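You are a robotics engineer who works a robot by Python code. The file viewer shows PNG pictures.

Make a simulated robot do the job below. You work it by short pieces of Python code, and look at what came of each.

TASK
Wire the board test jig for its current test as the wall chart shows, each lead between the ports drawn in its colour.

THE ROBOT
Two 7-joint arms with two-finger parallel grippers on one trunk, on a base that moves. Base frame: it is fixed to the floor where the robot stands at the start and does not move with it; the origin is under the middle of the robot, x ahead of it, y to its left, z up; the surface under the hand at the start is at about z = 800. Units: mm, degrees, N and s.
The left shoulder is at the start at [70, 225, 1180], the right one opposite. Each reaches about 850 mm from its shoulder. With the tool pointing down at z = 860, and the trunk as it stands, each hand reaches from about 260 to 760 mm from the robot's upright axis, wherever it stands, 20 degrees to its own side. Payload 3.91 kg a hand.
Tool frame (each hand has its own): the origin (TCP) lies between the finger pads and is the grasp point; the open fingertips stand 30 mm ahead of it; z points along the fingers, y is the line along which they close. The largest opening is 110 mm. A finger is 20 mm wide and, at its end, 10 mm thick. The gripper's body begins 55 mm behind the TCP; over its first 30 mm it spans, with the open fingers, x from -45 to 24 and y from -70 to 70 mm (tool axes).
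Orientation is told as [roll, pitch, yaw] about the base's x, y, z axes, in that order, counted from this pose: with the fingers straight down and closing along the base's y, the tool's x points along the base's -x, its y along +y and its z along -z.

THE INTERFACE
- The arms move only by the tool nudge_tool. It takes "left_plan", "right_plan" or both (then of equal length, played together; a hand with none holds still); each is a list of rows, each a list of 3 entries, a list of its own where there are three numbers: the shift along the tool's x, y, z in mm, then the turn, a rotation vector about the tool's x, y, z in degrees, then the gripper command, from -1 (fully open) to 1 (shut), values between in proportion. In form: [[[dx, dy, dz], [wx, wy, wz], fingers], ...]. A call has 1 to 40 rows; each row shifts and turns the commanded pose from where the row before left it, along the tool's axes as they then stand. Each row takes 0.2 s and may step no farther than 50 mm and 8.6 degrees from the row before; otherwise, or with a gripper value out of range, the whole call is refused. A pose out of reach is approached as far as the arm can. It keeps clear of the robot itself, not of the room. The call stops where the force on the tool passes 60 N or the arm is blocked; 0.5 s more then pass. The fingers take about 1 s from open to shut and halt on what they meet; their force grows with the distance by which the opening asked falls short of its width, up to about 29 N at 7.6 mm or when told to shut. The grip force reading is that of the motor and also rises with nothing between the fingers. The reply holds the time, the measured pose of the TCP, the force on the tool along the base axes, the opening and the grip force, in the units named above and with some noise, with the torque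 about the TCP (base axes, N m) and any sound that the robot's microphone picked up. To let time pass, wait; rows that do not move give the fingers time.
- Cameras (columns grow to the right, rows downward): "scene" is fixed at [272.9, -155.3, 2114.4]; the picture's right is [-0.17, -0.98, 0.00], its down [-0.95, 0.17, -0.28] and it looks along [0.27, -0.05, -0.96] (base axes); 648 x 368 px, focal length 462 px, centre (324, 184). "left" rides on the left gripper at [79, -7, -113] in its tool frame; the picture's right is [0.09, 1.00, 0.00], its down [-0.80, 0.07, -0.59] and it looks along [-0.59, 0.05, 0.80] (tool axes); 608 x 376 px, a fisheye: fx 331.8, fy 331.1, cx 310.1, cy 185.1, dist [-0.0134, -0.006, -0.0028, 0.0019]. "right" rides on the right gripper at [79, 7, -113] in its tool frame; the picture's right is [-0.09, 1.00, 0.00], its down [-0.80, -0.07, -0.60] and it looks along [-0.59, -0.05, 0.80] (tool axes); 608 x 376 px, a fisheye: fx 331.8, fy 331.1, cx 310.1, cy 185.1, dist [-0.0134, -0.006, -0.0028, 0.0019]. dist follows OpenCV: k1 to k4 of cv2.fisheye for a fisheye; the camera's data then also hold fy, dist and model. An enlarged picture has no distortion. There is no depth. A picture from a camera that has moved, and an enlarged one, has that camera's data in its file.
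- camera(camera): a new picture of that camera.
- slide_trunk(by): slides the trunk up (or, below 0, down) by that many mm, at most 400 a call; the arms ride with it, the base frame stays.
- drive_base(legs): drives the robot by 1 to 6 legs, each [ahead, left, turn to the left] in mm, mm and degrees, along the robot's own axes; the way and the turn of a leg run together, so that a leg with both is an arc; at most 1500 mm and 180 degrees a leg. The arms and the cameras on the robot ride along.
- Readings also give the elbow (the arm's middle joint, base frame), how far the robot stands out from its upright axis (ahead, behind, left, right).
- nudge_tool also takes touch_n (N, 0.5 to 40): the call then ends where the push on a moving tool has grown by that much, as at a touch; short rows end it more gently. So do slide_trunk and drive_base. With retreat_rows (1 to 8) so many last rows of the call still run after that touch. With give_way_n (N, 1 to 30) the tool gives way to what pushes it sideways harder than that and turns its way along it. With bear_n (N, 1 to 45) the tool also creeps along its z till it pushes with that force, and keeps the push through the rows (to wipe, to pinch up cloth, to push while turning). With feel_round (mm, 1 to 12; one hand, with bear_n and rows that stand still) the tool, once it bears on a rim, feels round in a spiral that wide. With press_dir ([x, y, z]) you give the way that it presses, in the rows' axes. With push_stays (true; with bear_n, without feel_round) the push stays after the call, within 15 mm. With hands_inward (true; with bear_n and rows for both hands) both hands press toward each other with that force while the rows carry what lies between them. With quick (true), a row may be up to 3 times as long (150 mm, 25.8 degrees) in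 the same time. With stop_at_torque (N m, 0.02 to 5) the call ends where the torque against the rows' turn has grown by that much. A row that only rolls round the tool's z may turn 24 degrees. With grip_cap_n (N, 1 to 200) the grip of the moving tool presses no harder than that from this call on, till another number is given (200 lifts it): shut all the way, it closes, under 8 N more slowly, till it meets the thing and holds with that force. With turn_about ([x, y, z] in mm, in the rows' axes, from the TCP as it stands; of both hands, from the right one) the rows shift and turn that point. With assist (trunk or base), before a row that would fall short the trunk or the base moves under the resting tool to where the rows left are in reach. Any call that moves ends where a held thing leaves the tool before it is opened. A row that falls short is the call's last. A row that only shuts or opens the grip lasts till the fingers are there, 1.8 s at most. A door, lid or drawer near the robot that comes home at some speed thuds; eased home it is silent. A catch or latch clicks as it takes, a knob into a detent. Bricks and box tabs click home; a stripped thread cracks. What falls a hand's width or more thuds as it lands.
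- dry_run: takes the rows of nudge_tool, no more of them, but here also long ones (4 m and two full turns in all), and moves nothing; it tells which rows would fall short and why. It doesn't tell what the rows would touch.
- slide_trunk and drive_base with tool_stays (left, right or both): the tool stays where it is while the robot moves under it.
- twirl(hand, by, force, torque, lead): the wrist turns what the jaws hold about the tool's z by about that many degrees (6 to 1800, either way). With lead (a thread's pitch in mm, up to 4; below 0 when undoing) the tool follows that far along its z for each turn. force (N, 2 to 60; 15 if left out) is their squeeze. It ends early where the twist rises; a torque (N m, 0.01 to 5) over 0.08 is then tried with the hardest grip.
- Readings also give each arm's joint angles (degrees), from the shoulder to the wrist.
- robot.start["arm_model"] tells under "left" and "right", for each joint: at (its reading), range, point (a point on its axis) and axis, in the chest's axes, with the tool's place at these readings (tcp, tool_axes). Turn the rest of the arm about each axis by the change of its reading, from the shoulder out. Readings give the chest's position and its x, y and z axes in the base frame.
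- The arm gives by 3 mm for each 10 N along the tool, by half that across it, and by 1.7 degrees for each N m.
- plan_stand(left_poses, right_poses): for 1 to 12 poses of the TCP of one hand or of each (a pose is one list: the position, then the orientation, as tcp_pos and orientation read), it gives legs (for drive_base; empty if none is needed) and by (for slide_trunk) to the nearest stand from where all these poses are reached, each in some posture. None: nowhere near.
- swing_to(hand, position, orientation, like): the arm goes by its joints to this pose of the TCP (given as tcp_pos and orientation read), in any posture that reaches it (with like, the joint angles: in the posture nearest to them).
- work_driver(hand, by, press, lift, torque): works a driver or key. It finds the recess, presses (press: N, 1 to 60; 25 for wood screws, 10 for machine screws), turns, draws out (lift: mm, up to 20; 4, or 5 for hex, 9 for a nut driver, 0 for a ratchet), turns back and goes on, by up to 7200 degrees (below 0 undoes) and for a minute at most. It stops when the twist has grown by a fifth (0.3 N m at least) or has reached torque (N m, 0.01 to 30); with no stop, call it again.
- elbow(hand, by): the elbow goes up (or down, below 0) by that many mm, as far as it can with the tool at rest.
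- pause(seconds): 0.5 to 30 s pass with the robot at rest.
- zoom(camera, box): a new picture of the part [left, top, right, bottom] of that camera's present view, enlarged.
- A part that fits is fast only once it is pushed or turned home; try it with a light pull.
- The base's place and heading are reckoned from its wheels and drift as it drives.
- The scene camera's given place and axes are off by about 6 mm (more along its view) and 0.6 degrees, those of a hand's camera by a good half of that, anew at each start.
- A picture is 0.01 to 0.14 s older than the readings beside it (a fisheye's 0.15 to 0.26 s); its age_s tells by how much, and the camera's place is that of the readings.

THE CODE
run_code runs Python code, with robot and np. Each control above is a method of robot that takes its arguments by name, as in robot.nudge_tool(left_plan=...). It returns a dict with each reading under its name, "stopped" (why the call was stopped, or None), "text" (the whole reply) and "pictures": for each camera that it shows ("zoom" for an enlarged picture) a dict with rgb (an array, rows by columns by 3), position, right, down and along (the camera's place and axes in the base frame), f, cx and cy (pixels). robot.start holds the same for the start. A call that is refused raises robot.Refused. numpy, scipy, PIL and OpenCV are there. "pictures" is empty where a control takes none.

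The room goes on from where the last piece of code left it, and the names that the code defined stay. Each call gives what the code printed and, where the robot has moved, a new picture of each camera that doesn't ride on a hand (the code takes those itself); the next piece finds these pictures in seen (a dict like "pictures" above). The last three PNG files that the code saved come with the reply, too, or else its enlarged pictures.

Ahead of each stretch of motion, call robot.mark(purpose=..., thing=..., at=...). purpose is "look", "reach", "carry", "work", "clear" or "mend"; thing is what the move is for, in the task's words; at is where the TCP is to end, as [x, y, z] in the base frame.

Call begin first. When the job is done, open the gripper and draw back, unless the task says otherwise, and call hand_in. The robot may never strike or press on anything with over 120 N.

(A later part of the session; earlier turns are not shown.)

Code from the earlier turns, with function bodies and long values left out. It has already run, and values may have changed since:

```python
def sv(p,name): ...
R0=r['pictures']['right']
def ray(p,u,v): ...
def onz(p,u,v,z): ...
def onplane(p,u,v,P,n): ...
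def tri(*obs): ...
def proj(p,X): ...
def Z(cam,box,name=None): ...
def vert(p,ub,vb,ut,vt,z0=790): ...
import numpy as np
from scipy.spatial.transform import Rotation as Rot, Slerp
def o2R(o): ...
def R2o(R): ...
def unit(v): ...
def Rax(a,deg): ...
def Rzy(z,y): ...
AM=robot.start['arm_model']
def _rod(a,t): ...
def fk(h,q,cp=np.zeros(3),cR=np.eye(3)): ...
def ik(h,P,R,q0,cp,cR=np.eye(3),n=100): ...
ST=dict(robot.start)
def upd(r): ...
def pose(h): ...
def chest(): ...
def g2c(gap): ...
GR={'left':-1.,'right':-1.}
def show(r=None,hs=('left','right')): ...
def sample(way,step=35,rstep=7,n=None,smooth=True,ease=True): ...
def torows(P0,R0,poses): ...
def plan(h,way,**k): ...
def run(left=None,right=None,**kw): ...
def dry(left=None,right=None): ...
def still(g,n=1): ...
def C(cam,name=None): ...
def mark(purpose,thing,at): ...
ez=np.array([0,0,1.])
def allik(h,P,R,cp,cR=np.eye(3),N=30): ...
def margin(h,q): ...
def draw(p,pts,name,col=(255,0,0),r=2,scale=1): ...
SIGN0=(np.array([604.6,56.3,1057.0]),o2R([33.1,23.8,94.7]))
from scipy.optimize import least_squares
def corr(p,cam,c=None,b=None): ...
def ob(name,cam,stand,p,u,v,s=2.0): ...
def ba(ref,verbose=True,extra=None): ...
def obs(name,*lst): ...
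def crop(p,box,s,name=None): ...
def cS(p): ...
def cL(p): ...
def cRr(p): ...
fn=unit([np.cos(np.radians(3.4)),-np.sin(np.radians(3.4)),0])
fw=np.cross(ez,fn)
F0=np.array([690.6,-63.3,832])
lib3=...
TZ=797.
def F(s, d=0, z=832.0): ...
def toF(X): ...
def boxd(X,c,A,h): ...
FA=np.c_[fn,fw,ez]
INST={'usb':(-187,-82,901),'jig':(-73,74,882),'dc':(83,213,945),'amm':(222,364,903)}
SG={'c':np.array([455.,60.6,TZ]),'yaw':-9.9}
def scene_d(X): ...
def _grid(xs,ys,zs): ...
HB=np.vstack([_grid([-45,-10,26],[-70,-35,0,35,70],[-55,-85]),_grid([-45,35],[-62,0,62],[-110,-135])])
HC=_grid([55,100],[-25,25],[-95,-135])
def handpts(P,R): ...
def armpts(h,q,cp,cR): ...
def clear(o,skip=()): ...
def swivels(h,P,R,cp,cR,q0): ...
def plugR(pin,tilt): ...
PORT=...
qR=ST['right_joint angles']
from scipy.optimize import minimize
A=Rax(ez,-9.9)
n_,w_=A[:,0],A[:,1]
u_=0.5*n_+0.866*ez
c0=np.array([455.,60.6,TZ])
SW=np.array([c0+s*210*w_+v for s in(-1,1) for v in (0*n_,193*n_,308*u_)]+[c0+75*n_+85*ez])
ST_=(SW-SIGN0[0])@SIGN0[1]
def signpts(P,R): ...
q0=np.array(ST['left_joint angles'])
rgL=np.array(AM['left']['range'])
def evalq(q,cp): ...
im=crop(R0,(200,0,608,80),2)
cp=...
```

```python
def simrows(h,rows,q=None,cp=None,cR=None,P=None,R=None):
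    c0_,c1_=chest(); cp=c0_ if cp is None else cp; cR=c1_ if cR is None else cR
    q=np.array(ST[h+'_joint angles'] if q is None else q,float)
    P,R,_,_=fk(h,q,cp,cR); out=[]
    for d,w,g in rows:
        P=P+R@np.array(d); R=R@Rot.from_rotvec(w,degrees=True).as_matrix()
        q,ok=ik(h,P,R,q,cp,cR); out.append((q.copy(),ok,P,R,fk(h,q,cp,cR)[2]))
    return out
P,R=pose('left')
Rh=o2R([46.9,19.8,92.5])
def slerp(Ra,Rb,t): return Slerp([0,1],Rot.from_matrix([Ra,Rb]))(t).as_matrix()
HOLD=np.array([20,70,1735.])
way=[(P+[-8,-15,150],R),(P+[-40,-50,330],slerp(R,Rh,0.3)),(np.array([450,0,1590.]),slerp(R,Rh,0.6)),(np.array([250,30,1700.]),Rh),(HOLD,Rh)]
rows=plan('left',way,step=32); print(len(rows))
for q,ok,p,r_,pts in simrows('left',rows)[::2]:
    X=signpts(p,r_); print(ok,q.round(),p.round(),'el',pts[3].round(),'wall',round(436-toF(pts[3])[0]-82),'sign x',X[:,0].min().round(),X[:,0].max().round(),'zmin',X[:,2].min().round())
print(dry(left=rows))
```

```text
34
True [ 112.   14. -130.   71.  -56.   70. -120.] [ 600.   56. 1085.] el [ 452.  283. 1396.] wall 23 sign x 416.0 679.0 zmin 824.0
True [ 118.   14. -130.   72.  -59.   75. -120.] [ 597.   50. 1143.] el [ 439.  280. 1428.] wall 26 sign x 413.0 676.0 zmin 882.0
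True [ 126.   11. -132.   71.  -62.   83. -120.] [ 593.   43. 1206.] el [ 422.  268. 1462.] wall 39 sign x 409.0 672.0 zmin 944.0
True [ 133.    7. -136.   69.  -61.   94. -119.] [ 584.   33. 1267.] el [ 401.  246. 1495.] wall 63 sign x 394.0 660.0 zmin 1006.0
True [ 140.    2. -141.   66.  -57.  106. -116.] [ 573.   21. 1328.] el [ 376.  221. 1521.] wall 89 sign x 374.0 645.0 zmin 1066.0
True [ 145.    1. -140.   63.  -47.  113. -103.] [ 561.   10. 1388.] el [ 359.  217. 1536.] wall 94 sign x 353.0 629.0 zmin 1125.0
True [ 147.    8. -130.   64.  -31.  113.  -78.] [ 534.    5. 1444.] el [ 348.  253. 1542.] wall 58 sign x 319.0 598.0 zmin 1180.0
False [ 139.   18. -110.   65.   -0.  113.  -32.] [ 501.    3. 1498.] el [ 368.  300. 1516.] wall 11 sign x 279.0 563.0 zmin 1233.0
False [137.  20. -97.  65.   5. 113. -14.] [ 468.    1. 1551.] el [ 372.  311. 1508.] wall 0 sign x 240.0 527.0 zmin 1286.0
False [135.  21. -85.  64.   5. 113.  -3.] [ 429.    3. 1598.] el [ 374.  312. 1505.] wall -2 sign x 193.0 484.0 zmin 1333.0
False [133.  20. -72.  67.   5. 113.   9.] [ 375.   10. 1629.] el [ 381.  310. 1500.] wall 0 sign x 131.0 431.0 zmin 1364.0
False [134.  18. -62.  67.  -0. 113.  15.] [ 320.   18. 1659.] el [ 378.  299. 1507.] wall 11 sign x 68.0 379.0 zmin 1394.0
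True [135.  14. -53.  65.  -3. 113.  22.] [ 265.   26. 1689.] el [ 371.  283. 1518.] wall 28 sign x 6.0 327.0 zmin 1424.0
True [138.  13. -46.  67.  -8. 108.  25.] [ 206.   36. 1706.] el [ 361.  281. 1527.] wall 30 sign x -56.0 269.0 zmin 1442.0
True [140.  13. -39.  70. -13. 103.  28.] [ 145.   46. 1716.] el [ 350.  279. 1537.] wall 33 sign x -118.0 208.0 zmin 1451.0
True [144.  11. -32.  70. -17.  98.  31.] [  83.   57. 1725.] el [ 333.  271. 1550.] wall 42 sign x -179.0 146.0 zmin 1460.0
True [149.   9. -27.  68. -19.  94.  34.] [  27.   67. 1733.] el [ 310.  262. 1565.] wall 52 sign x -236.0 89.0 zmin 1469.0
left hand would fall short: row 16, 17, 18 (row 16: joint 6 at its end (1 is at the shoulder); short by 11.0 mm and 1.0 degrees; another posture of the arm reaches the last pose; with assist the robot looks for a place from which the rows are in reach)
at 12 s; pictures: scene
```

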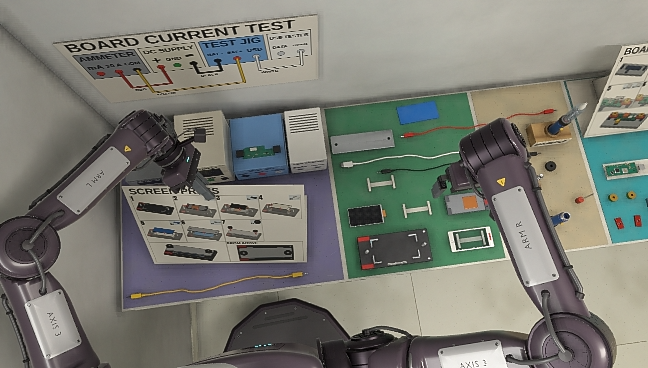

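```python
SG['c']=np.array([-2000.,0,TZ])
def best(h,P,R,cp,cR,q0):
    q,ok=ik(h,P,R,q0,cp,cR,n=200); return q,ok
for cz in (1300,1200,1130):
  print('trunk',cz)
  q=np.array(qR)
  for nm,cp,X,pin,tl in [('red pick',[154,-200],[743,-515,803],fw,30),('red hang',[154,-200],[640,-500,1320],fw,30),('10A',[154,30],PORT['10A']-fn*15,fn,30),('red2',[154,30],F(-130,130,803),-fw,30),('plus',[154,30],PORT['plus']-fn*15,fn,30),
       ('yel R',[154,30],[392,-110,803],-fw,30),('BAT+',[154,30],PORT['BAT+']-fn*15,fn,30),('yel L',[154,30],[440,290,803],fw,30),('COM',[154,30],PORT['COM']-fn*15,fn,30),('blk',[154,30],[643,-424,803],fw,30),('minus',[154,30],PORT['minus']-fn*15,fn,30),('blk2',[154,30],[620,-330,803],-fw,30),('wht',[154,30],[683,-316,803],fw,15),('USB',[154,30],PORT['USB']-fn*15,fn,15),('wht2',[154,30],[670,-520,803],-fw,15),('CHARGE',[154,30],PORT['CHARGE']-fn*15,fn,15)]:
    cp=np.array(cp+[cz],float); R=plugR(pin,tl); P=np.array(X,float)-R[:,2]*26
    # follow a straight path from the last pose
    P0,R0_,_,_=fk('right',q,cp); allok=True
    for t in np.linspace(0,1,15)[1:]:
        q,ok=ik('right',P0+(P-P0)*t+ez*60*np.sin(np.pi*t),slerp(R0_,R,t),q,cp); allok&=ok
    o,pts=armpts('right',q,cp,np.eye(3))
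    print('  ',nm,ok,allok,q.round(),'el',pts[3].round(),clear(o)[:1])
```

```text
trunk 1300
   red pick False False [-64. 145.  -0.  88.  13.  25.  69.] el [ 449. -594. 1392.] [(128, 'body', 'wallB')]
   red hang True True [-11. 145.   8.  87. -37.  80.  58.] el [ 287. -591. 1540.] [(160, 'body', 'wallB')]
   10A False False [-64. 145.  49. 122. -26. -13. 164.] el [ 454. -352. 1402.] [(167, 'body', 'dc')]
   red2 True False [   4.   12.  -22.   92.  -45. -110.  158.] el [ 263. -248. 1008.] [(60, 'body', 'jig')]
   plus True True [ 50.  -1. -78.  65. -49. -64. 125.] el [ 454. -169. 1113.] [(17, 'body', 'dc')]
   yel R False False [  -1.   28.  -60.  112.    0. -113.  153.] el [ 225. -320. 1029.] [(61, 'cam', 'table')]
   BAT+ True False [ 20.  27. -47.  96. -27. -69.  80.] el [ 328. -315. 1049.] [(21, 'body', 'dc')]
   yel L True True [ 30.  -4. -76.  76. -44. -44.  39.] el [ 372. -152. 1045.] [(61, 'cam', 'table')]
   COM True True [ 38. -11. -67.  57.  -8. -72.  78.] el [ 406. -115. 1077.] [(17, 'body', 'dc')]
   blk True True [  63.   39. -109.   16.  -65.   56.  -13.] el [ 436. -368. 1187.] [(61, 'cam', 'table')]
   minus True True [ 30.  13. -59.  84. -21. -74.  83.] el [ 376. -244. 1049.] [(17, 'body', 'dc')]
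   blk2 True True [  9.  27. -23.  86.   3. -96. 108.] el [ 282. -320. 1036.] [(2, 'body', 'usb')]
   wht True True [ 40.  35. -24.  44. -82. -32. -14.] el [ 395. -360. 1122.] [(43, 'body', 'usb')]
   USB True True [ 31.  25. -39.  84. -76. -61. 112.] el [ 378. -306. 1072.] [(21, 'body', 'usb')]
   wht2 True True [ 51.  45. -53.  35. -66. -34. 159.] el [ 401. -395. 1172.] [(78, 'body', 'table')]
   CHARGE True True [ 45.  49. -63.  90. -65. -35. 117.] el [ 374. -409. 1161.] [(24, 'body', 'usb')]
trunk 1200
   red pick False False [-64. 145.   6.  79.   7.  39.  71.] el [ 451. -592. 1292.] [(88, 'body', 'wallB')]
   red hang True False [-16. 143.   7.  69.  51. 100. 140.] el [ 305. -601. 1428.] [(160, 'body', 'wallB')]
   10A False False [-64. 145.  55. 122. -28. -15. 165.] el [ 454. -350. 1304.] [(103, 'body', 'dc')]
   red2 False False [   2.   23.  -27.  113.  -11. -113.  130.] el [ 247. -300.  921.] [(45, 'body', 'table')]
   plus True False [ 33.  -2. -54.  84. -14. -88.  72.] el [ 392. -167.  956.] [(17, 'body', 'dc')]
   yel R False False [  -6.   40.  -55.  133.    7. -113.  147.] el [ 207. -375.  962.] [(45, 'body', 'table')]
   BAT+ True False [ 10.  14. -29. 110. -14. -86.  48.] el [ 289. -257.  916.] [(21, 'body', 'dc')]
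   yel L True True [  1. -17. -47.  91. -44. -78.   4.] el [240. -92. 918.] [(61, 'cam', 'table')]
   COM True True [ 37. -11. -61.  72.   6. -86.  59.] el [ 402. -116.  974.] [(17, 'body', 'dc')]
   blk False False [  34.    9.   48.   66.    9. -113. -137.] el [ 398. -256.  967.] [(52, 'body', 'table')]
   minus True False [ 26.   6. -57.  95.  42. -89.  18.] el [ 362. -207.  936.] [(17, 'body', 'dc')]
   blk2 True False [  10.   30.  -19.  100.    8. -110.   99.] el [ 288. -335.  945.] [(2, 'body', 'usb')]
   wht True True [  33.   -6.   46.   78.  -39. -113.  -86.] el [ 397. -177.  958.] [(43, 'body', 'usb')]
   USB True False [  12.    6.  -22.  104.   23. -101.    3.] el [ 304. -218.  913.] [(21, 'body', 'usb')]
   wht2 True True [ 27.  25.   7.  66.  42. -96.  34.] el [ 362. -320.  969.] [(78, 'body', 'table')]
   CHARGE True True [   8.    5.   -3.  108.   22. -101.  -14.] el [ 281. -219.  908.] [(24, 'body', 'usb')]
trunk 1130
   red pick False False [-64. 145.   9.  71.   7.  53.  73.] el [ 451. -591. 1223.] [(61, 'body', 'wallB')]
   red hang True False [-20. 142.  22.  57.  36. 111. 136.] el [ 321. -599. 1352.] [(160, 'body', 'wallB')]
   10A False False [-64. 145.  62. 122. -33. -15. 167.] el [ 454. -349. 1236.] [(69, 'body', 'dc')]
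   red2 False False [   1.   31.  -28.  125.    5. -113.  117.] el [ 241. -341.  871.] [(21, 'body', 'table')]
   plus True False [ 34.  -5. -50.  90.  -9. -98.  62.] el [ 397. -151.  891.] [(12, 'elbow', 'table')]
   yel R False False [ -18.   37.  -39.  142.   -7. -113.  148.] el [ 159. -362.  891.] [(16, 'body', 'table')]
   BAT+ True False [ 13.   9. -26. 115.  -8. -97.  38.] el [ 306. -231.  845.] [(-18, 'elbow', 'table')]
   yel L False False [ -5. -21. -56. 101.  10. -90. -43.] el [211. -70. 856.] [(60, 'cam', 'table')]
   COM True True [ 42. -16. -64.  73.  45. -95.  23.] el [417. -93. 926.] [(17, 'body', 'dc')]
   blk False False [  36.    3.   53.   79.   -7. -113. -123.] el [ 405. -227.  896.] [(17, 'elbow', 'table')]
   minus True False [ 30.   7. -52. 102.  22. -99.  33.] el [ 382. -213.  878.] [(-1, 'elbow', 'table')]
   blk2 False False [   8.   25.   -6.  109.   -9. -113.  104.] el [ 277. -320.  865.] [(4, 'body', 'usb')]
   wht False False [  26.   -0.   25.   90.    8. -113. -116.] el [ 369. -200.  870.] [(-9, 'elbow', 'table')]
   USB True False [  17.    2.  -15.  110.    4. -111.   15.] el [ 325. -197.  849.] [(-24, 'elbow', 'table')]
   wht2 True False [  26.   26.   16.   77.    5. -105.   63.] el [ 357. -331.  902.] [(23, 'elbow', 'table')]
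   CHARGE True False [  14.    0.    5.  113.   -2. -112.    0.] el [ 311. -195.  844.] [(-21, 'elbow', 'table')]
at 12 s; pictures: none, as the robot has not moved
```

```python
rgR=np.array(AM['right']['range'])
def ikpref(h,P,R,cp,cR,qp,W=np.array([1,1,1,0.1,1.5,1,0.3])):
    rg=np.array(AM[h]['range'])
    def res(q):
        p,Rc,_,_=fk(h,q,cp,cR)
        m=np.maximum(0,22-np.minimum(q-rg[:,0],rg[:,1]-q))
        return np.r_[(P-p),Rot.from_matrix(R@Rc.T).as_rotvec(degrees=True)*3,0.02*W*(q-qp),0.15*m]
    s=least_squares(res,np.clip(qp,rg[:,0]+3,rg[:,1]-3),bounds=(rg[:,0]+1,rg[:,1]-1))
    q,ok=ik(h,P,R,s.x,cp,cR); return q,ok
QP=np.array([70,35,-95,75,-35,-10,90.])
for bx,cz in ((154,1300),(154,1220),(190,1260)):
  print('trunk',bx,cz)
  for nm,by,X,pin,tl in [('red pick',-220,[743,-515,803],fw,28),('red hang',-220,[640,-500,1320],fw,45),('plus',30,PORT['plus']-fn*15,fn,28),('red2',30,F(-200,150,803),-fw,28),('10A',30,PORT['10A']-fn*15,fn,28),
       ('yel R',30,[392,-110,803],-fw,28),('BAT+',30,PORT['BAT+']-fn*15,fn,28),('yel L',30,[440,290,803],fw,28),('COM',30,PORT['COM']-fn*15,fn,28),('blk',30,[643,-424,803],fw,28),('minus',30,PORT['minus']-fn*15,fn,28),('blk2',30,[600,-280,803],-fw,28),('wht',30,[683,-316,803],fw,15),('USB',30,PORT['USB']-fn*15,fn,15),('wht2',30,[670,-520,803],-fw,15),('CHARGE',30,PORT['CHARGE']-fn*15,fn,15)]:
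    cp=np.array([bx,by,cz],float); R=plugR(pin,tl); P=np.array(X,float)-R[:,2]*26
    q,ok=ikpref('right',P,R,cp,np.eye(3),QP)
    o,pts=armpts('right',q,cp,np.eye(3))
    print('  ',nm,ok,q.round(),'m',round(margin('right',q)),'el',pts[3].round(),clear(o)[:1])
```

```text
trunk 154 1300
   red pick True [  72.   30. -116.   33.  -45.   46.   22.] m 31 el [ 473. -577. 1208.] [(56, 'body', 'wallB')]
   red hang True [ 153.   53. -140.   80.  -77.   73.   34.] m 7 el [ 320. -675. 1463.] [(160, 'body', 'wallB')]
   plus True [ 59.  -3. -88.  61. -58. -52. 141.] m 20 el [ 477. -155. 1149.] [(13, 'body', 'dc')]
   red2 True [  -5.   26.  -23.  104.  -12. -102.  130.] m 13 el [ 217. -318. 1028.] [(65, 'body', 'table')]
   10A False [ 43. -21. -67.  42. -16. -67.  86.] m 2 el [ 414.  -68. 1108.] [(16, 'body', 'dc')]
   yel R True [  -2.   29.  -59.  113.    2. -113.  151.] m 2 el [ 223. -322. 1030.] [(65, 'body', 'table')]
   BAT+ True [  73.   28. -108.   93.  -50.  -41.  150.] m 22 el [ 480. -317. 1217.] [(19, 'body', 'dc')]
   yel L True [ 45.  -6. -93.  75. -45. -34.  60.] m 17 el [ 431. -139. 1093.] [(65, 'body', 'table')]
   COM True [ 45. -12. -70.  52. -32. -68. 103.] m 11 el [ 431. -111. 1103.] [(13, 'body', 'dc')]
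   blk True [  70.   50. -117.   39.  -48.   50.    5.] m 30 el [ 412. -410. 1222.] [(65, 'body', 'table')]
   minus True [ 66.  11. -97.  77. -59. -46. 150.] m 22 el [ 491. -228. 1176.] [(13, 'body', 'dc')]
   blk2 True [   6.   22.  -19.   90.  -18. -100.  127.] m 15 el [ 271. -301. 1025.] [(8, 'body', 'usb')]
   wht True [  73.   47. -108.   59.  -53.   19.   20.] m 31 el [ 428. -398. 1233.] [(43, 'body', 'usb')]
   USB True [  79.   32. -111.   89.  -55.  -21.  148.] m 24 el [ 480. -333. 1245.] [(21, 'body', 'usb')]
   wht2 True [ 46.  44. -39.  36. -65. -44. 152.] m 19 el [ 392. -392. 1157.] [(77, 'body', 'table')]
   CHARGE True [  77.   50. -108.   93.  -51.  -20.  133.] m 33 el [ 421. -410. 1249.] [(24, 'body', 'usb')]
trunk 154 1220
   red pick True [  81.   40. -111.   49.  -55.   39.   21.] m 29 el [ 459. -620. 1179.] [(56, 'body', 'wallB')]
   red hang False [ 158.   44. -145.   71.  -82.   83.   29.] m 2 el [ 318. -640. 1425.] [(164, 'body', 'wallB')]
   plus True [ 35.  -3. -51.  79. -36. -86.  91.] m 20 el [ 401. -161.  983.] [(13, 'body', 'dc')]
   red2 False [  -4.   29.  -22.  116.    0. -113.  117.] m 2 el [ 221. -330.  954.] [(64, 'body', 'table')]
   10A True [ 46. -20. -60.  53. -28. -79.  92.] m 3 el [ 426.  -76. 1035.] [(17, 'body', 'dc')]
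   yel R False [ -12.   33.  -47.  130.   -7. -113.  152.] m 2 el [ 179. -345.  965.] [(51, 'body', 'table')]
   BAT+ True [ 75.  32. -96. 101. -67. -41. 156.] m 16 el [ 476. -334. 1154.] [(19, 'body', 'dc')]
   yel L True [ 58.  -7. -93.  86. -55. -30.  80.] m 16 el [ 472. -135. 1066.] [(65, 'body', 'table')]
   COM True [ 41. -12. -57.  65. -33. -82.  93.] m 11 el [ 420. -115. 1010.] [(13, 'body', 'dc')]
   blk True [  82.   59. -114.   52.  -61.   43.    1.] m 23 el [ 388. -440. 1189.] [(65, 'body', 'table')]
   minus True [ 71.  12. -90.  85. -75. -44. 161.] m 9 el [ 503. -234. 1127.] [(13, 'body', 'dc')]
   blk2 True [   7.   23.  -17.  102.   -6. -111.  113.] m 4 el [ 272. -306.  948.] [(8, 'body', 'usb')]
   wht True [  84.   53. -109.   70.  -61.   19.   23.] m 23 el [ 412. -422. 1196.] [(43, 'body', 'usb')]
   USB True [  89.   35. -108.   97.  -64.  -17.  154.] m 18 el [ 477. -348. 1209.] [(21, 'body', 'usb')]
   wht2 True [ 30.  30.  19.  57. -62. -89. 124.] m 22 el [ 367. -349. 1010.] [(77, 'body', 'table')]
   CHARGE True [  89.   54. -109.  102.  -61.  -16.  139.] m 23 el [ 414. -422. 1212.] [(24, 'body', 'usb')]
trunk 190 1260
   red pick True [  75.   46. -107.   57.  -52.   32.   21.] m 32 el [ 471. -643. 1200.] [(56, 'body', 'wallB')]
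   red hang False [ 163.   52. -145.   83.  -82.   77.   32.] m 2 el [ 327. -673. 1441.] [(160, 'body', 'wallB')]
   plus True [ 42.  -1. -64.  75. -62. -77. 127.] m 22 el [ 464. -171. 1045.] [(13, 'body', 'dc')]
   red2 True [ -11.   29.  -21.  116.   -6. -108.  126.] m 7 el [ 223. -333.  998.] [(65, 'body', 'table')]
   10A True [ 41. -17. -66.  57. -26. -78.  96.] m 6 el [ 449.  -86. 1056.] [(17, 'body', 'dc')]
   yel R False [  -6.   35.  -61.  125.    2. -113.  155.] m 2 el [ 242. -351. 1006.] [(61, 'body', 'table')]
   BAT+ True [ 65.  34. -93. 103. -64. -49. 152.] m 20 el [ 492. -344. 1152.] [(19, 'body', 'dc')]
   yel L True [ 48.  -6. -93.  85. -51. -38.  71.] m 17 el [ 475. -140. 1061.] [(65, 'body', 'table')]
   COM True [ 39.  -9. -64.  68. -33. -80. 100.] m 14 el [ 447. -128. 1037.] [(13, 'body', 'dc')]
   blk True [  74.   64. -109.   58.  -56.   39.    2.] m 28 el [ 398. -453. 1215.] [(65, 'body', 'table')]
   minus True [ 57.  14. -81.  87. -74. -58. 154.] m 10 el [ 506. -243. 1102.] [(13, 'body', 'dc')]
   blk2 True [  -1.   25.  -18.  104.   -9. -106.  119.] m 9 el [ 272. -314.  986.] [(8, 'body', 'usb')]
   wht True [  78.   58. -107.   76.  -56.   14.   23.] m 28 el [ 428. -436. 1220.] [(43, 'body', 'usb')]
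   USB True [  79.   38. -105.  101.  -64.  -26.  153.] m 19 el [ 501. -360. 1210.] [(21, 'body', 'usb')]
   wht2 True [ 21.  31.  20.  62. -63. -83. 126.] m 21 el [ 367. -352. 1032.] [(77, 'body', 'table')]
   CHARGE True [  82.   57. -109.  105.  -57.  -22.  138.] m 27 el [ 435. -432. 1231.] [(24, 'body', 'usb')]
at 12 s; pictures: none, as the robot has not moved
```

```python
from scipy.interpolate import PchipInterpolator
def jpath(h,qs,step=32,rstep=6.5,g=None,cp=None,cR=None):
    c0_,c1_=chest(); cp=c0_ if cp is None else cp; cR=c1_ if cR is None else cR
    qs=np.array(qs,float); s=np.r_[0,np.cumsum(np.linalg.norm(np.diff(qs,axis=0),axis=1))]
    f=PchipInterpolator(s,qs); u=np.linspace(0,s[-1],200); Fk=[fk(h,f(x),cp,cR)[:2] for x in u]
    d=[max(np.linalg.norm(Fk[i+1][0]-Fk[i][0])/step,np.degrees(Rot.from_matrix(Fk[i][1].T@Fk[i+1][1]).magnitude())/rstep,np.abs(f(u[i+1])-f(u[i])).max()/8) for i in range(199)]
    c=np.r_[0,np.cumsum(d)]; n=int(np.ceil(c[-1]+1.5)); w=np.ones(n); w[0]=w[-1]=.45; w[1]=w[-2]=.85
    uu=np.interp(np.cumsum(w)/w.sum()*c[-1],c,u); g=GR[h] if g is None else g
    poses=[fk(h,f(x),cp,cR)[:2]+(g,) for x in uu]
    return torows(*Fk[0],poses),[f(x) for x in uu]
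cp,cR=chest(); q0=np.array(ST['left_joint angles']); P,R=fk('left',q0,cp,cR)[:2]
q1,ok=ikpref('left',P+[-5,-25,170],R,cp,cR,np.array([130,3,-140,70,-50,90,-115.])); print(q1,ok)
q2=np.array([152,0,-125,56,-52,102,-85.]); q3=np.array([160,2,-80,54,-45,102,-35.]); q4=np.array([160,3,-30,58,-38,98,16.])
rowsL,qq=jpath('left',[q0,q1,q2,q3,q4]); print(len(rowsL))
sim=simrows('left',rowsL)
for qd,(q,ok,p,r_,pts) in list(zip(qq,sim))[::2]+[(qq[-1],sim[-1])]:
    e=evalq(qd,cp); X=e[8]
    print(ok,q.round(),p.round(),R2o(r_).round(),'wall',round(436-toF(pts[3])[0]-82),'| x',X[:,0].min().round(),X[:,0].max().round(),'y',X[:,1].min().round(),X[:,1].max().round(),'z',X[:,2].min().round(),'M',round(e[3],2),round(e[4],2))
print(dry(left=rowsL))
```

```text
[ 129.9    8.5 -134.    69.4  -57.    88.8 -115.1] True
37
True [ 112.   14. -131.   70.  -56.   71. -121.] [ 602.   57. 1085.] [33. 24. 94.] wall 25 | x 419.0 683.0 y -179.0 268.0 z 825.0 M 0.17 0.04
True [ 118.   12. -132.   69.  -59.   78. -121.] [ 604.   51. 1142.] [33. 24. 94.] wall 36 | x 417.0 683.0 y -186.0 262.0 z 882.0 M 0.18 0.04
True [ 125.    9. -133.   69.  -61.   85. -120.] [ 601.   41. 1204.] [33. 24. 94.] wall 49 | x 415.0 678.0 y -196.0 251.0 z 944.0 M 0.18 0.04
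True [ 132.    6. -134.   67.  -62.   91. -118.] [ 594.   26. 1264.] [32. 24. 94.] wall 64 | x 416.0 675.0 y -208.0 238.0 z 1001.0 M 0.17 0.03
True [ 138.    3. -134.   64.  -62.   96. -115.] [ 589.    6. 1323.] [29. 24. 95.] wall 82 | x 429.0 675.0 y -226.0 216.0 z 1052.0 M 0.15 0.03
True [ 143.   -0. -134.   60.  -62.  101. -111.] [ 579.  -15. 1380.] [26. 24. 96.] wall 100 | x 439.0 669.0 y -247.0 189.0 z 1103.0 M 0.13 0.03
True [ 149.   -3. -133.   55.  -62.  105. -106.] [ 562.  -38. 1436.] [24. 25. 98.] wall 118 | x 443.0 652.0 y -268.0 161.0 z 1155.0 M 0.11 0.03
True [ 154.   -6. -133.   51.  -63.  110. -100.] [ 534.  -61. 1486.] [ 23.  25. 101.] wall 136 | x 427.0 624.0 y -291.0 134.0 z 1204.0 M 0.1 0.03
True [ 158.   -8. -129.   49.  -64.  113.  -93.] [ 493.  -86. 1526.] [ 24.  25. 104.] wall 146 | x 374.0 585.0 y -321.0 108.0 z 1248.0 M 0.11 0.04
True [ 161.   -7. -121.   48.  -64.  113.  -84.] [ 446. -108. 1560.] [ 26.  26. 104.] wall 145 | x 321.0 529.0 y -347.0 82.0 z 1283.0 M 0.13 0.05
True [ 163.   -6. -112.   48.  -63.  113.  -76.] [ 394. -124. 1590.] [ 29.  27. 103.] wall 142 | x 266.0 462.0 y -365.0 66.0 z 1313.0 M 0.14 0.05
True [ 165.   -5. -104.   47.  -62.  113.  -68.] [ 339. -132. 1618.] [ 31.  27. 102.] wall 138 | x 194.0 400.0 y -376.0 58.0 z 1344.0 M 0.16 0.06
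True [167.  -4. -95.  47. -62. 113. -60.] [ 282. -132. 1643.] [ 34.  26. 101.] wall 132 | x 115.0 338.0 y -378.0 57.0 z 1375.0 M 0.18 0.06
True [168.  -2. -86.  47. -61. 113. -51.] [ 225. -123. 1665.] [ 37.  25. 100.] wall 125 | x 34.0 273.0 y -365.0 75.0 z 1397.0 M 0.2 0.05
True [168.  -0. -75.  48. -60. 111. -40.] [ 168. -105. 1685.] [40. 23. 98.] wall 115 | x -43.0 212.0 y -340.0 105.0 z 1420.0 M 0.22 0.04
True [168.   1. -64.  48. -59. 110. -30.] [ 114.  -79. 1702.] [42. 21. 96.] wall 105 | x -114.0 157.0 y -307.0 145.0 z 1435.0 M 0.24 0.03
True [168.   3. -54.  49. -58. 108. -21.] [  64.  -46. 1715.] [43. 19. 94.] wall 96 | x -179.0 115.0 y -271.0 194.0 z 1441.0 M 0.25 0.01
True [168.   4. -44.  50. -58. 107. -12.] [  18.   -4. 1724.] [44. 16. 92.] wall 87 | x -235.0 77.0 y -227.0 249.0 z 1444.0 M 0.26 0.0
True [168.   5. -38.  51. -58. 106.  -7.] [  -9.   26. 1727.] [44. 15. 90.] wall 81 | x -267.0 56.0 y -195.0 288.0 z 1443.0 M 0.26 0.01
True [168.   5. -38.  51. -58. 106.  -7.] [  -9.   26. 1727.] [44. 15. 90.] wall 81 | x -267.0 56.0 y -195.0 288.0 z 1443.0 M 0.26 0.01
every row is in reach
at 12 s; pictures: scene
```

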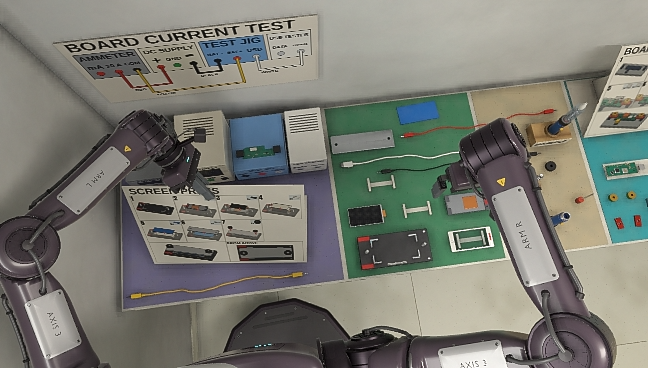

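```python
qm=np.array([149,1,-130,58,-54,102,-98.])
rowsL,qq=jpath('left',[q0,q1,qm],step=30); print(len(rowsL))
e=evalq(qm,cp); print(e[5],R2o(e[6]),e[8])
t=dry(left=rowsL); print(t)
if t.startswith('every'):
    mark('carry','sign in front of the ports',e[5])
    r=run(left=rowsL); show(r); print(r['stands out'])
    L5=C('left','a.png'); R5=C('right','b.png')
```

```text
15
[ 561.2  -31.5 1447.8] [22.3 26.1 95.8] [[ 443.9 -255.7 1166.5]
 [ 633.4 -269.7 1200.3]
 [ 548.5 -262.7 1456.1]
 [ 475.2  163.2 1165.3]
 [ 664.6  149.1 1199.1]
 [ 579.8  156.1 1454.9]
 [ 518.3  -50.4 1262.7]]
every row is in reach
t 15.8 stopped None base [102.3, 0.5, -0.1] chest [105.7, -2.7, 1299.6]
left [568.4, -36.2, 1444.2] [23.3, 26.0, 95.8] F [-0.3, 0.2, -3.2] T [0.07, -0.07, -0.03] gap 2.8 gf 28.4 
   q [148.1, 3.2, -128.3, 59.2, -46.6, 100.6, -90.2] el [341.8, 226.0, 1549.3]
right [468.1, -493.3, 1215.4] [0.1, 0.2, -0.2] F [0.2, 0.2, -0.1] T [0.01, 0.02, 0.01] gap 109.6 gf 0.0 
   q [6.5, 127.0, -4.8, 102.4, -84.0, 36.4, 100.8] el [172.2, -467.0, 1479.8]
[585.0, 265.0, 304.0, 562.0]
at 16 s; pictures: scene, a.png, b.png
```

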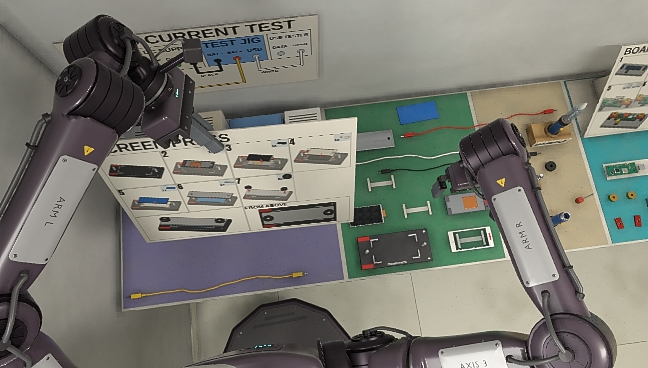

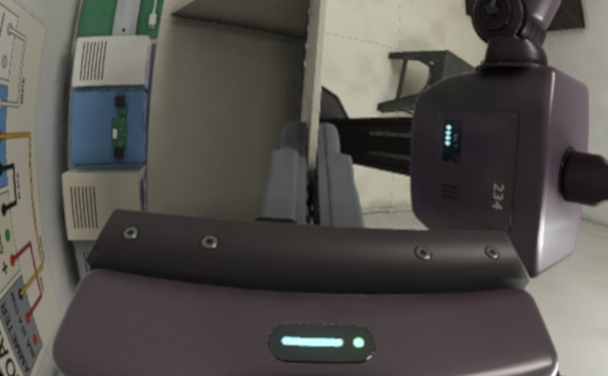

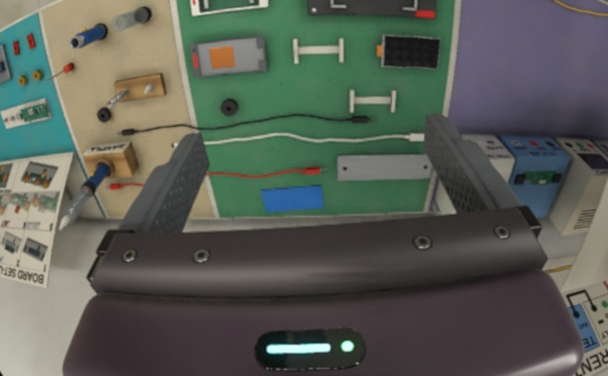

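```python
Z('left',[480,80,608,260],'a.png')
q0=np.array(ST['left_joint angles'])
cpw=np.array([189,30,1300.])
for zt,yt,mt in ((1330,-100,0.3),(1400,-100,0.35),(1450,-120,0.4),(1330,50,0.3),(1400,50,0.4)):
    def res(q):
        z,wl,wb,m1,m2,P,R,pts,X=evalq(q,cpw)
        XX=np.vstack([X[:6],(X[:3]+X[3:6])/2]); hd=np.linalg.norm((XX-(cpw+[20,0,250]))*[1,1,0.5],axis=1).min()
        return np.r_[max(0,zt-z),max(0,55-wl),max(0,55-wb),max(0,yt-X[:6,1].min()),max(0,260-hd),max(0,m1-mt)*600,max(0,m2-0.05)*1000,0.15*(q-q0)]
    s=least_squares(res,np.clip(q0,rgL[:,0]+7,rgL[:,1]-7),bounds=(rgL[:,0]+6,rgL[:,1]-6)); e=evalq(s.x,cpw); X=e[8]
    print(zt,yt,s.x.round(),[round(float(v),2) for v in e[:5]],e[5],R2o(e[6]),'x',X[:,0].min().round(),X[:,0].max().round(),'y',X[:,1].min().round(),X[:,1].max().round())
```

```text
1330 -100 [ 164.    4. -133.   43.  -78.   89.  -30.] [1328.09, 47.76, 17.37, 0.23, 0.03] [ 656.8   84.5 1620.9] [  38.7   14.1 -167. ] x 426.0 887.0 y -110.0 109.0
1400 -100 [ 164.    4. -139.   34.    1.  109.    3.] [1394.39, 43.13, 33.42, 0.05, 0.03] [ 616.9   85.6 1687.7] [ 15.6  26.2 149.9] x 421.0 869.0 y -109.0 293.0
1450 -120 [ 164.    4. -138.   25.  -43.   99.    1.] [1476.88, 47.74, 33.52, 0.29, 0.03] [ 640.7  109.6 1739.9] [  49.8   19.1 -164.5] x 434.0 872.0 y -125.0 134.0
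1330 50 [ 164.    9. -139.   48.  -78.   79.  -41.] [1320.51, 18.59, -17.07, 0.16, 0.02] [ 695.4  165.1 1592.5] [  30.5   22.6 -166.5] x 499.0 927.0 y 26.0 219.0
1400 50 [ 160.   17. -136.   36.  -74.   89.  -30.] [1378.57, -28.31, -12.42, 0.33, 0.01] [ 694.5  217.7 1653.1] [  54.1   12.4 -157.9] x 487.0 926.0 y -19.0 226.0
at 16 s; pictures: a.png
```

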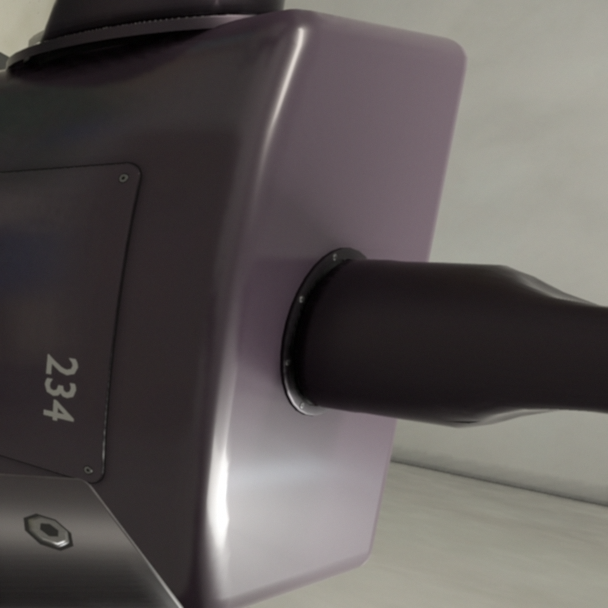

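```python
for zt,yt,xt,mt in ((1330,-230,600,0.3),(1400,-230,600,0.35),(1450,-230,580,0.4),(1400,-170,560,0.35)):
    def res(q):
        z,wl,wb,m1,m2,P,R,pts,X=evalq(q,cpw)
        return np.r_[max(0,zt-z),max(0,55-wl),max(0,50-wb),max(0,yt-X[:6,1].min()),max(0,xt-X[:6,0].min()),max(0,m1-mt)*600,max(0,m2-0.06)*1000,0.1*(q-q0)]
    s=least_squares(res,np.clip(q0,rgL[:,0]+7,rgL[:,1]-7),bounds=(rgL[:,0]+5,rgL[:,1]-5)); e=evalq(s.x,cpw); X=e[8]
    print(zt,yt,s.x.round(),[round(float(v),2) for v in e[:5]],e[5],R2o(e[6]),'x',X[:,0].min().round(),X[:,0].max().round(),'y',X[:,1].min().round(),X[:,1].max().round()); print(X[:6].round().tolist())
```

```text
1330 -230 [ 165.    1. -134.   45.  -39.   97.  -93.] [1329.96, 63.93, 49.99, 0.18, 0.06] [ 634.6   22.2 1627.3] [-16.7  29.2  78.3] x 618.0 861.0 y -230.0 211.0
[[694.0, -226.0, 1349.0], [832.0, -230.0, 1484.0], [618.0, -208.0, 1646.0], [723.0, 192.0, 1330.0], [861.0, 189.0, 1465.0], [647.0, 211.0, 1628.0]]
1400 -230 [ 165.   -5. -139.   30.  -33.  104.  -90.] [1399.92, 91.07, 49.95, 0.22, 0.06] [ 618.2   23.3 1687.4] [-24.   28.4  74.9] x 600.0 861.0 y -230.0 212.0
[[709.0, -228.0, 1420.0], [831.0, -230.0, 1570.0], [600.0, -207.0, 1707.0], [739.0, 190.0, 1400.0], [861.0, 188.0, 1550.0], [630.0, 212.0, 1687.0]]
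1450 -230 [ 165.   -7. -142.   22.  -30.  107.  -90.] [1449.92, 100.28, 49.92, 0.27, 0.06] [ 603.1   32.2 1724.9] [-30.8  27.3  71. ] x 580.0 861.0 y -225.0 220.0
[[718.0, -224.0, 1472.0], [824.0, -225.0, 1633.0], [580.0, -197.0, 1745.0], [756.0, 194.0, 1450.0], [861.0, 193.0, 1612.0], [618.0, 220.0, 1724.0]]
1400 -170 [ 164.    2. -138.   32.   -8.  110.  -63.] [1399.92, 54.83, 76.03, 0.17, 0.05] [ 605.8   68.2 1693.8] [-15.5  27.9  81.7] x 601.0 821.0 y -170.0 257.0
[[674.0, -170.0, 1408.0], [813.0, -170.0, 1541.0], [601.0, -163.0, 1707.0], [682.0, 250.0, 1400.0], [821.0, 250.0, 1533.0], [609.0, 257.0, 1699.0]]
at 16 s; pictures: none, as the robot has not moved
```

```python
cp,cR=chest()
qh=np.array([164,-2,-138,33,-22,105,-78.])
e=evalq(qh,cpw); print([round(float(v),2) for v in e[:5]],e[8].round().tolist())
rowsL,qq=jpath('left',[q0,qh],step=30); print(len(rowsL))
for qd in qq[::3]:
    e=evalq(qd,cp); print([round(float(v),2) for v in e[:5]],e[5])
t=dry(left=rowsL); print(t)
if t.startswith('every'):
    mark('carry','sign in front of the ports',evalq(qh,cp)[5])
    r=run(left=rowsL); show(r); print(r['stands out'])
    L6=C('left','a.png')
```

```text
[1385.09, 76.69, 60.74, 0.19, 0.05] [[693.0, -212.0, 1398.0], [826.0, -215.0, 1537.0], [607.0, -199.0, 1694.0], [715.0, 207.0, 1385.0], [848.0, 204.0, 1524.0], [629.0, 220.0, 1681.0], [694.0, 1.0, 1504.0]]
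10
[1173.86, 86.8, 221.5, 0.09, 0.05] [ 565.6  -30.9 1460.4]
[1234.43, 96.79, 179.54, 0.01, 0.06] [ 572.2  -22.8 1538.1]
[1314.68, 106.85, 148.71, 0.11, 0.06] [ 559.4  -11.  1618.8]
[1384.69, 114.27, 141.95, 0.19, 0.05] [ 536.9   -0.8 1677.1]
every row is in reach
t 18.2 stopped None base [102.3, 0.5, -0.1] chest [106.8, -2.4, 1297.7]
left [542.6, -8.3, 1672.7] [-17.9, 28.1, 78.7] F [0.2, 0.8, -2.5] T [0.04, 0.2, -0.01] gap 2.8 gf 29.2 
   q [164.5, -1.8, -137.8, 34.0, -22.7, 104.6, -78.4] el [264.3, 200.1, 1581.7]
right [469.7, -494.1, 1215.1] [0.1, 0.2, -0.2] F [-0.4, 0.0, 0.6] T [-0.02, -0.01, -0.01] gap 109.6 gf 0.0 
   q [6.2, 127.0, -4.7, 102.3, -83.9, 36.4, 100.7] el [174.6, -467.5, 1478.1]
[486.0, 265.0, 287.0, 563.0]
at 18 s; pictures: scene, a.png
```

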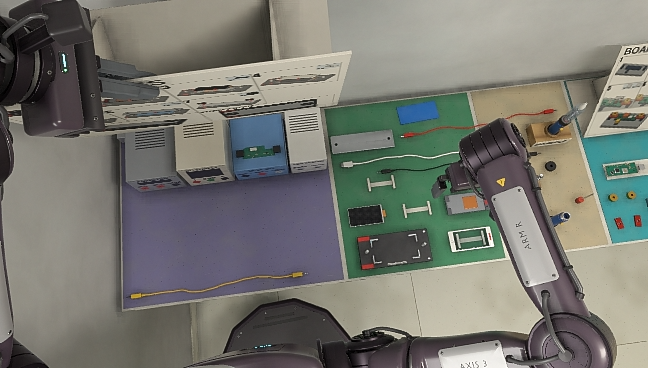

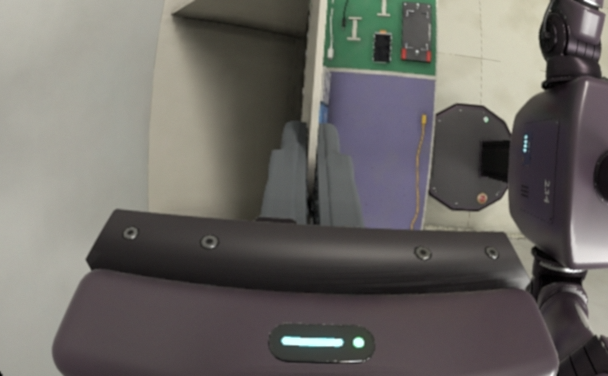

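```python
S2=seen['scene']
zLref=Z('left',[150,0,400,240])
zS8=Z('scene',[128,160,238,200],'a.png'); zS9=Z('scene',[228,150,338,190],'b.png'); zS10=Z('scene',[270,258,330,292],'c.png')
zR6=Z('right',[490,110,608,228])
```

```text
at 18 s; pictures: a.png, b.png, c.png
```

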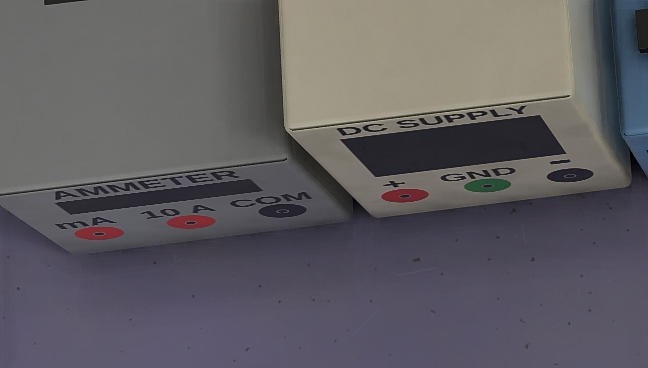

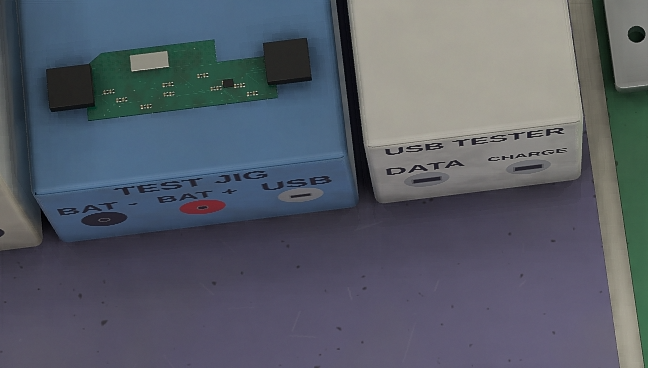

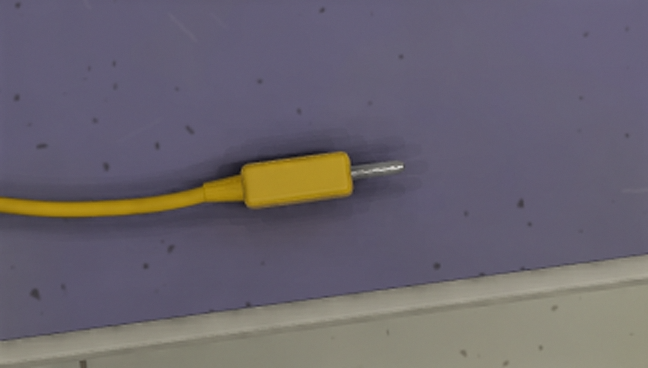

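```python
for n,(p,u,v) in dict(mA=(zS8,99,233),A10=(zS8,191,222),COM=(zS8,282.5,211),plus=(zS8,405,195.5),GND=(zS8,487.5,185.5),minus=(zS8,570,175.5),BATm=(zS9,104.5,219),BATp=(zS9,203,207),USB=(zS9,301,195),DATA=(zS9,427,179),CH=(zS9,528,167)).items():
    print(n,toF(onplane(cS(p),u,v,F0,fn)))
print('bottoms',[toF(onz(cS(p),u,v,TZ)) for p,u,v in [(zS8,75,254),(zS8,350,221),(zS8,375,218),(zS8,628,187),(zS9,65,242),(zS9,357,207),(zS9,380,203),(zS9,580,179)]])
a=onz(cS(zS10),403,165.5,803); b=onz(cS(zS10),351,172,806); c=onz(cS(zS10),244,186,806); print(a,b,c)
pin=unit((b-c)*[1,1,0]); print(np.degrees(np.arctan2(pin[1],pin[0])))
cp,cR=chest()
for tl in (18,22,28):
    R=plugR(pin,tl); P=(b+c)/2-R[:,2]*26
    qs=swivels('right',P,R,cp,cR,np.array([-2,29,-59,113,2,-113,151.])); qs.sort(key=lambda q:-margin('right',q))
    print(tl,[(q.round().tolist(),round(margin('right',q))) for q in qs[:2]])
    for q in allik('right',P,R,cp,cR,N=25): print('    ',q.round(),round(margin('right',q)),fk('right',q,cp,cR)[2][3].round())
```

```text
mA [338.2  -0.  825.8]
A10 [293.6   0.  826.2]
COM [249.1  -0.  826.7]
plus [189.1   0.  828.5]
GND [148.8   0.  829.1]
minus [108.5  -0.  829.7]
BATm [ 47.8   0.  831.2]
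BATp [ -0.6   0.  832. ]
USB [-48.8   0.  832.8]
DATA [-111.     0.   834.9]
CH [-160.9    0.   835.2]
bottoms [array([360.4,   0.2, 797. ]), array([224.5,  -0.2, 797. ]), array([212.1,  -0.3, 797. ]), array([ 85.9,  -1. , 797. ]), array([ 72.8,  -1.4, 797. ]), array([-74.2,  -1.9, 797. ]), array([-85.9,  -2.5, 797. ]), array([-187.5,   -2.8,  797. ])]
[ 391.3 -141.7  803. ] [ 391.8 -128.3  806. ] [ 393.4 -100.8  806. ]
-93.15503556047072
18 [([-4.0, 23.0, -49.0, 112.0, 4.0, -107.0, 139.0], 8), ([-6.0, 20.0, -44.0, 112.0, -6.0, -107.0, 145.0], 8)]
     [ -13.    6.  -26.  109.  -50. -111.  169.] 3 [ 122. -246. 1002.]
     [  90.    1. -136.  108.  -63.   -8.  -72.] 11 [ 473. -215. 1282.]
     [  -9.   16.  -38.  112.  -20. -108.  153.] 7 [ 142. -298. 1008.]
     [  16.   28.  -77.  109.   55. -112.  111.] 3 [ 254. -349. 1037.]
22 [([-0.0, 22.0, -52.0, 110.0, 2.0, -110.0, 143.0], 5), ([-3.0, 20.0, -48.0, 110.0, -7.0, -110.0, 148.0], 5)]
     [   0.   23.  -53.  110.    4. -110.  142.] 5 [ 186. -326. 1015.]
     [   8.   26.  -65.  109.   25. -111.  130.] 4 [ 218. -340. 1024.]
     [ -10.   10.  -33.  108.  -41. -113.  166.] 2 [ 139. -264. 1002.]
     [  76.    7. -122.  101.  -82.  -16.  -77.] 2 [ 461. -247. 1216.]
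28 [([85.0, -7.0, -135.0, 99.0, -74.0, -2.0, -71.0], 10), ([89.0, -11.0, -140.0, 100.0, -67.0, 2.0, -68.0], 7)]
     [  94.  -16. -144.  101.  -60.    6.  -64.] 3 [ 458. -130. 1299.]
     [  79.   -1. -128.   97.  -82.   -9.  -74.] 2 [ 464. -202. 1227.]
at 18 s; pictures: none, as the robot has not moved
```

```python
Rg=plugR(pin,20); Xp=(b+c)/2; Xp[2]=803; Xp=Xp-pin*2
Pg=Xp-Rg[:,2]*25
Ppre=Pg+[5,0,95]
qg,ok=ik('right',Pg,Rg,[-3,22,-50,111,2,-108,141],cp,cR); print(qg,ok)
qpre,ok=ikpref('right',Ppre,Rg,cp,cR,qg); print(qpre,ok)
qr=np.array(ST['right_joint angles'])
for t in np.linspace(0,1,11):
    q=qr+(qpre-qr)*t; o,pts=armpts('right',q,cp,cR); P,R,_,_=fk('right',q,cp,cR); print(P.round(),R2o(R).round(),pts[3].round(),clear(o)[:1])
```

```text
[  -2.1   22.1  -50.4  110.3    2.1 -108.1  142. ] True
[  -3.8   27.5  -47.6  126.6    7.4 -113.   136.1] False
[ 465. -491. 1215.] [-0.  0. -0.] [ 173. -465. 1478.] [(349, 'j6', 'wallB')]
[ 493. -504. 1138.] [-3. -5.  1.] [ 180. -493. 1433.] [(332, 'body', 'wallB')]
[ 520. -495. 1066.] [ -4. -12.   1.] [ 185. -513. 1383.] [(309, 'body', 'usb')]
[ 544. -467. 1004.] [ -3. -20.  -3.] [ 189. -523. 1331.] [(246, 'body', 'table')]
[ 560. -426.  955.] [ -0. -28. -11.] [ 191. -524. 1277.] [(189, 'body', 'usb')]
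[ 565. -379.  919.] [  6. -33. -24.] [ 191. -515. 1224.] [(145, 'cam', 'table')]
[ 558. -328.  896.] [ 13. -35. -40.] [ 190. -498. 1173.] [(114, 'cam', 'table')]
[ 536. -277.  883.] [ 18. -32. -56.] [ 186. -471. 1126.] [(98, 'body', 'table')]
[ 501. -226.  879.] [ 19. -27. -71.] [ 181. -437. 1085.] [(97, 'body', 'table')]
[ 452. -173.  885.] [ 14. -20. -84.] [ 175. -396. 1051.] [(113, 'body', 'table')]
[ 394. -118.  904.] [  4. -15. -93.] [ 168. -350. 1025.] [(151, 'body', 'table')]
at 18 s; pictures: none, as the robot has not moved
```

```python
Rpre=plugR(pin,9); Ppre=Xp+[3,0,70]-Rpre[:,2]*25
qpre,ok=ikpref('right',Ppre,Rpre,cp,cR,qg); print(qpre,ok,margin('right',qpre))
print(min(fk('right',qr+(qpre-qr)*t,cp,cR)[0][2] for t in np.linspace(0,1,21)))
if ok:
    mark('reach','yellow lead',Pg)
    r=upd(robot.swing_to(hand='right',position=[float(v) for v in Ppre],orientation=[float(v) for v in R2o(Rpre)],like=[float(v) for v in qpre])); print(r['text'])
    R7=C('right','a.png')
```

```text
[ -11.6   18.8  -36.7  125.5    3.  -110.9  129.8] True 4.073280340127141
870.4170040980206
time_s: 23.1
left_tcp_pos: [541.7, -7.0, 1672.8]
left_orientation: [-18.4, 27.8, 78.5]
left_wrist_force: [0.2, 0.6, -2.7]
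left_torque: [0.09, 0.23, -0.01]
left_finger_gap: 2.8
left_grip_force: 28.7
left_joint angles: [164.8, -1.3, -137.4, 35.1, -21.4, 103.6, -77.1]
left_elbow: [265.7, 206.2, 1586.4]
right_tcp_pos: [395.5, -110.2, 897.9]
right_orientation: [-0.2, -8.9, -93.2]
right_wrist_force: [0.6, 0.4, 0.9]
right_torque: [0.01, 0.0, 0.03]
right_finger_gap: 109.6
right_grip_force: 0.1
right_joint angles: [-11.3, 19.5, -37.7, 125.7, 4.1, -110.9, 129.9]
right_elbow: [131.4, -313.2, 1015.1]
trunk travel left (down, up): [-794.0, 146.0]
robot x, y, heading: [102.3, 0.5, -0.1]
stands out: [485.0, 265.0, 290.0, 387.0]
chest position: [106.0, 0.1, 1298.4]
chest axes: [[1.0, -0.0021, -0.0027], [0.0021, 1.0, 0.0004], [0.0027, -0.0004, 1.0]]
at 23 s; pictures: scene, a.png
```

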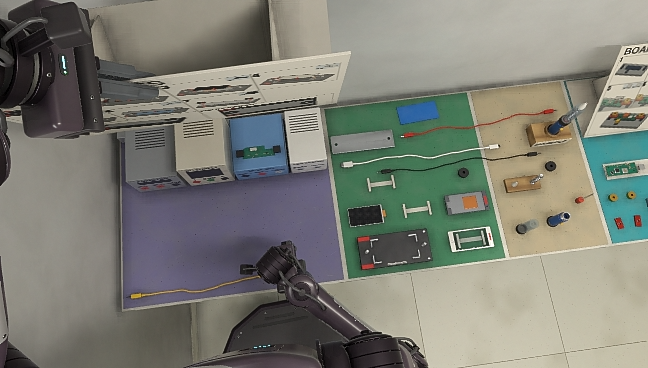

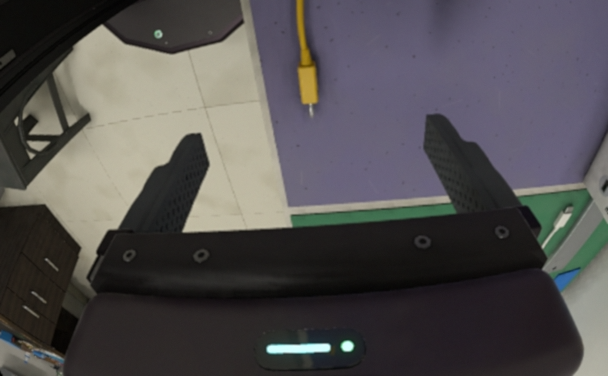

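```python
zA=Z('right',[255,30,365,140],'a.png'); zB=Z('right',[140,120,240,220],'b.png'); zC=Z('right',[400,100,500,200],'c.png')
P,R=pose('right')
for p,sy in ((zB,-1),(zC,1)):
    print([proj(cRr(p),P+R@np.array([x,sy*54.8,30])).round() for x in (10,-10)])
print(proj(cRr(zA),a),proj(cRr(zA),b+[0,0,3]),proj(cRr(zA),c+[0,0,3]))
```

```text
[array([372.,  98.]), array([431., 279.])]
[array([115., 136.]), array([ 92., 315.])]
[296.5 469.5] [286.1 407.1] [263.9 201.6]
at 23 s; pictures: a.png, b.png, c.png
```

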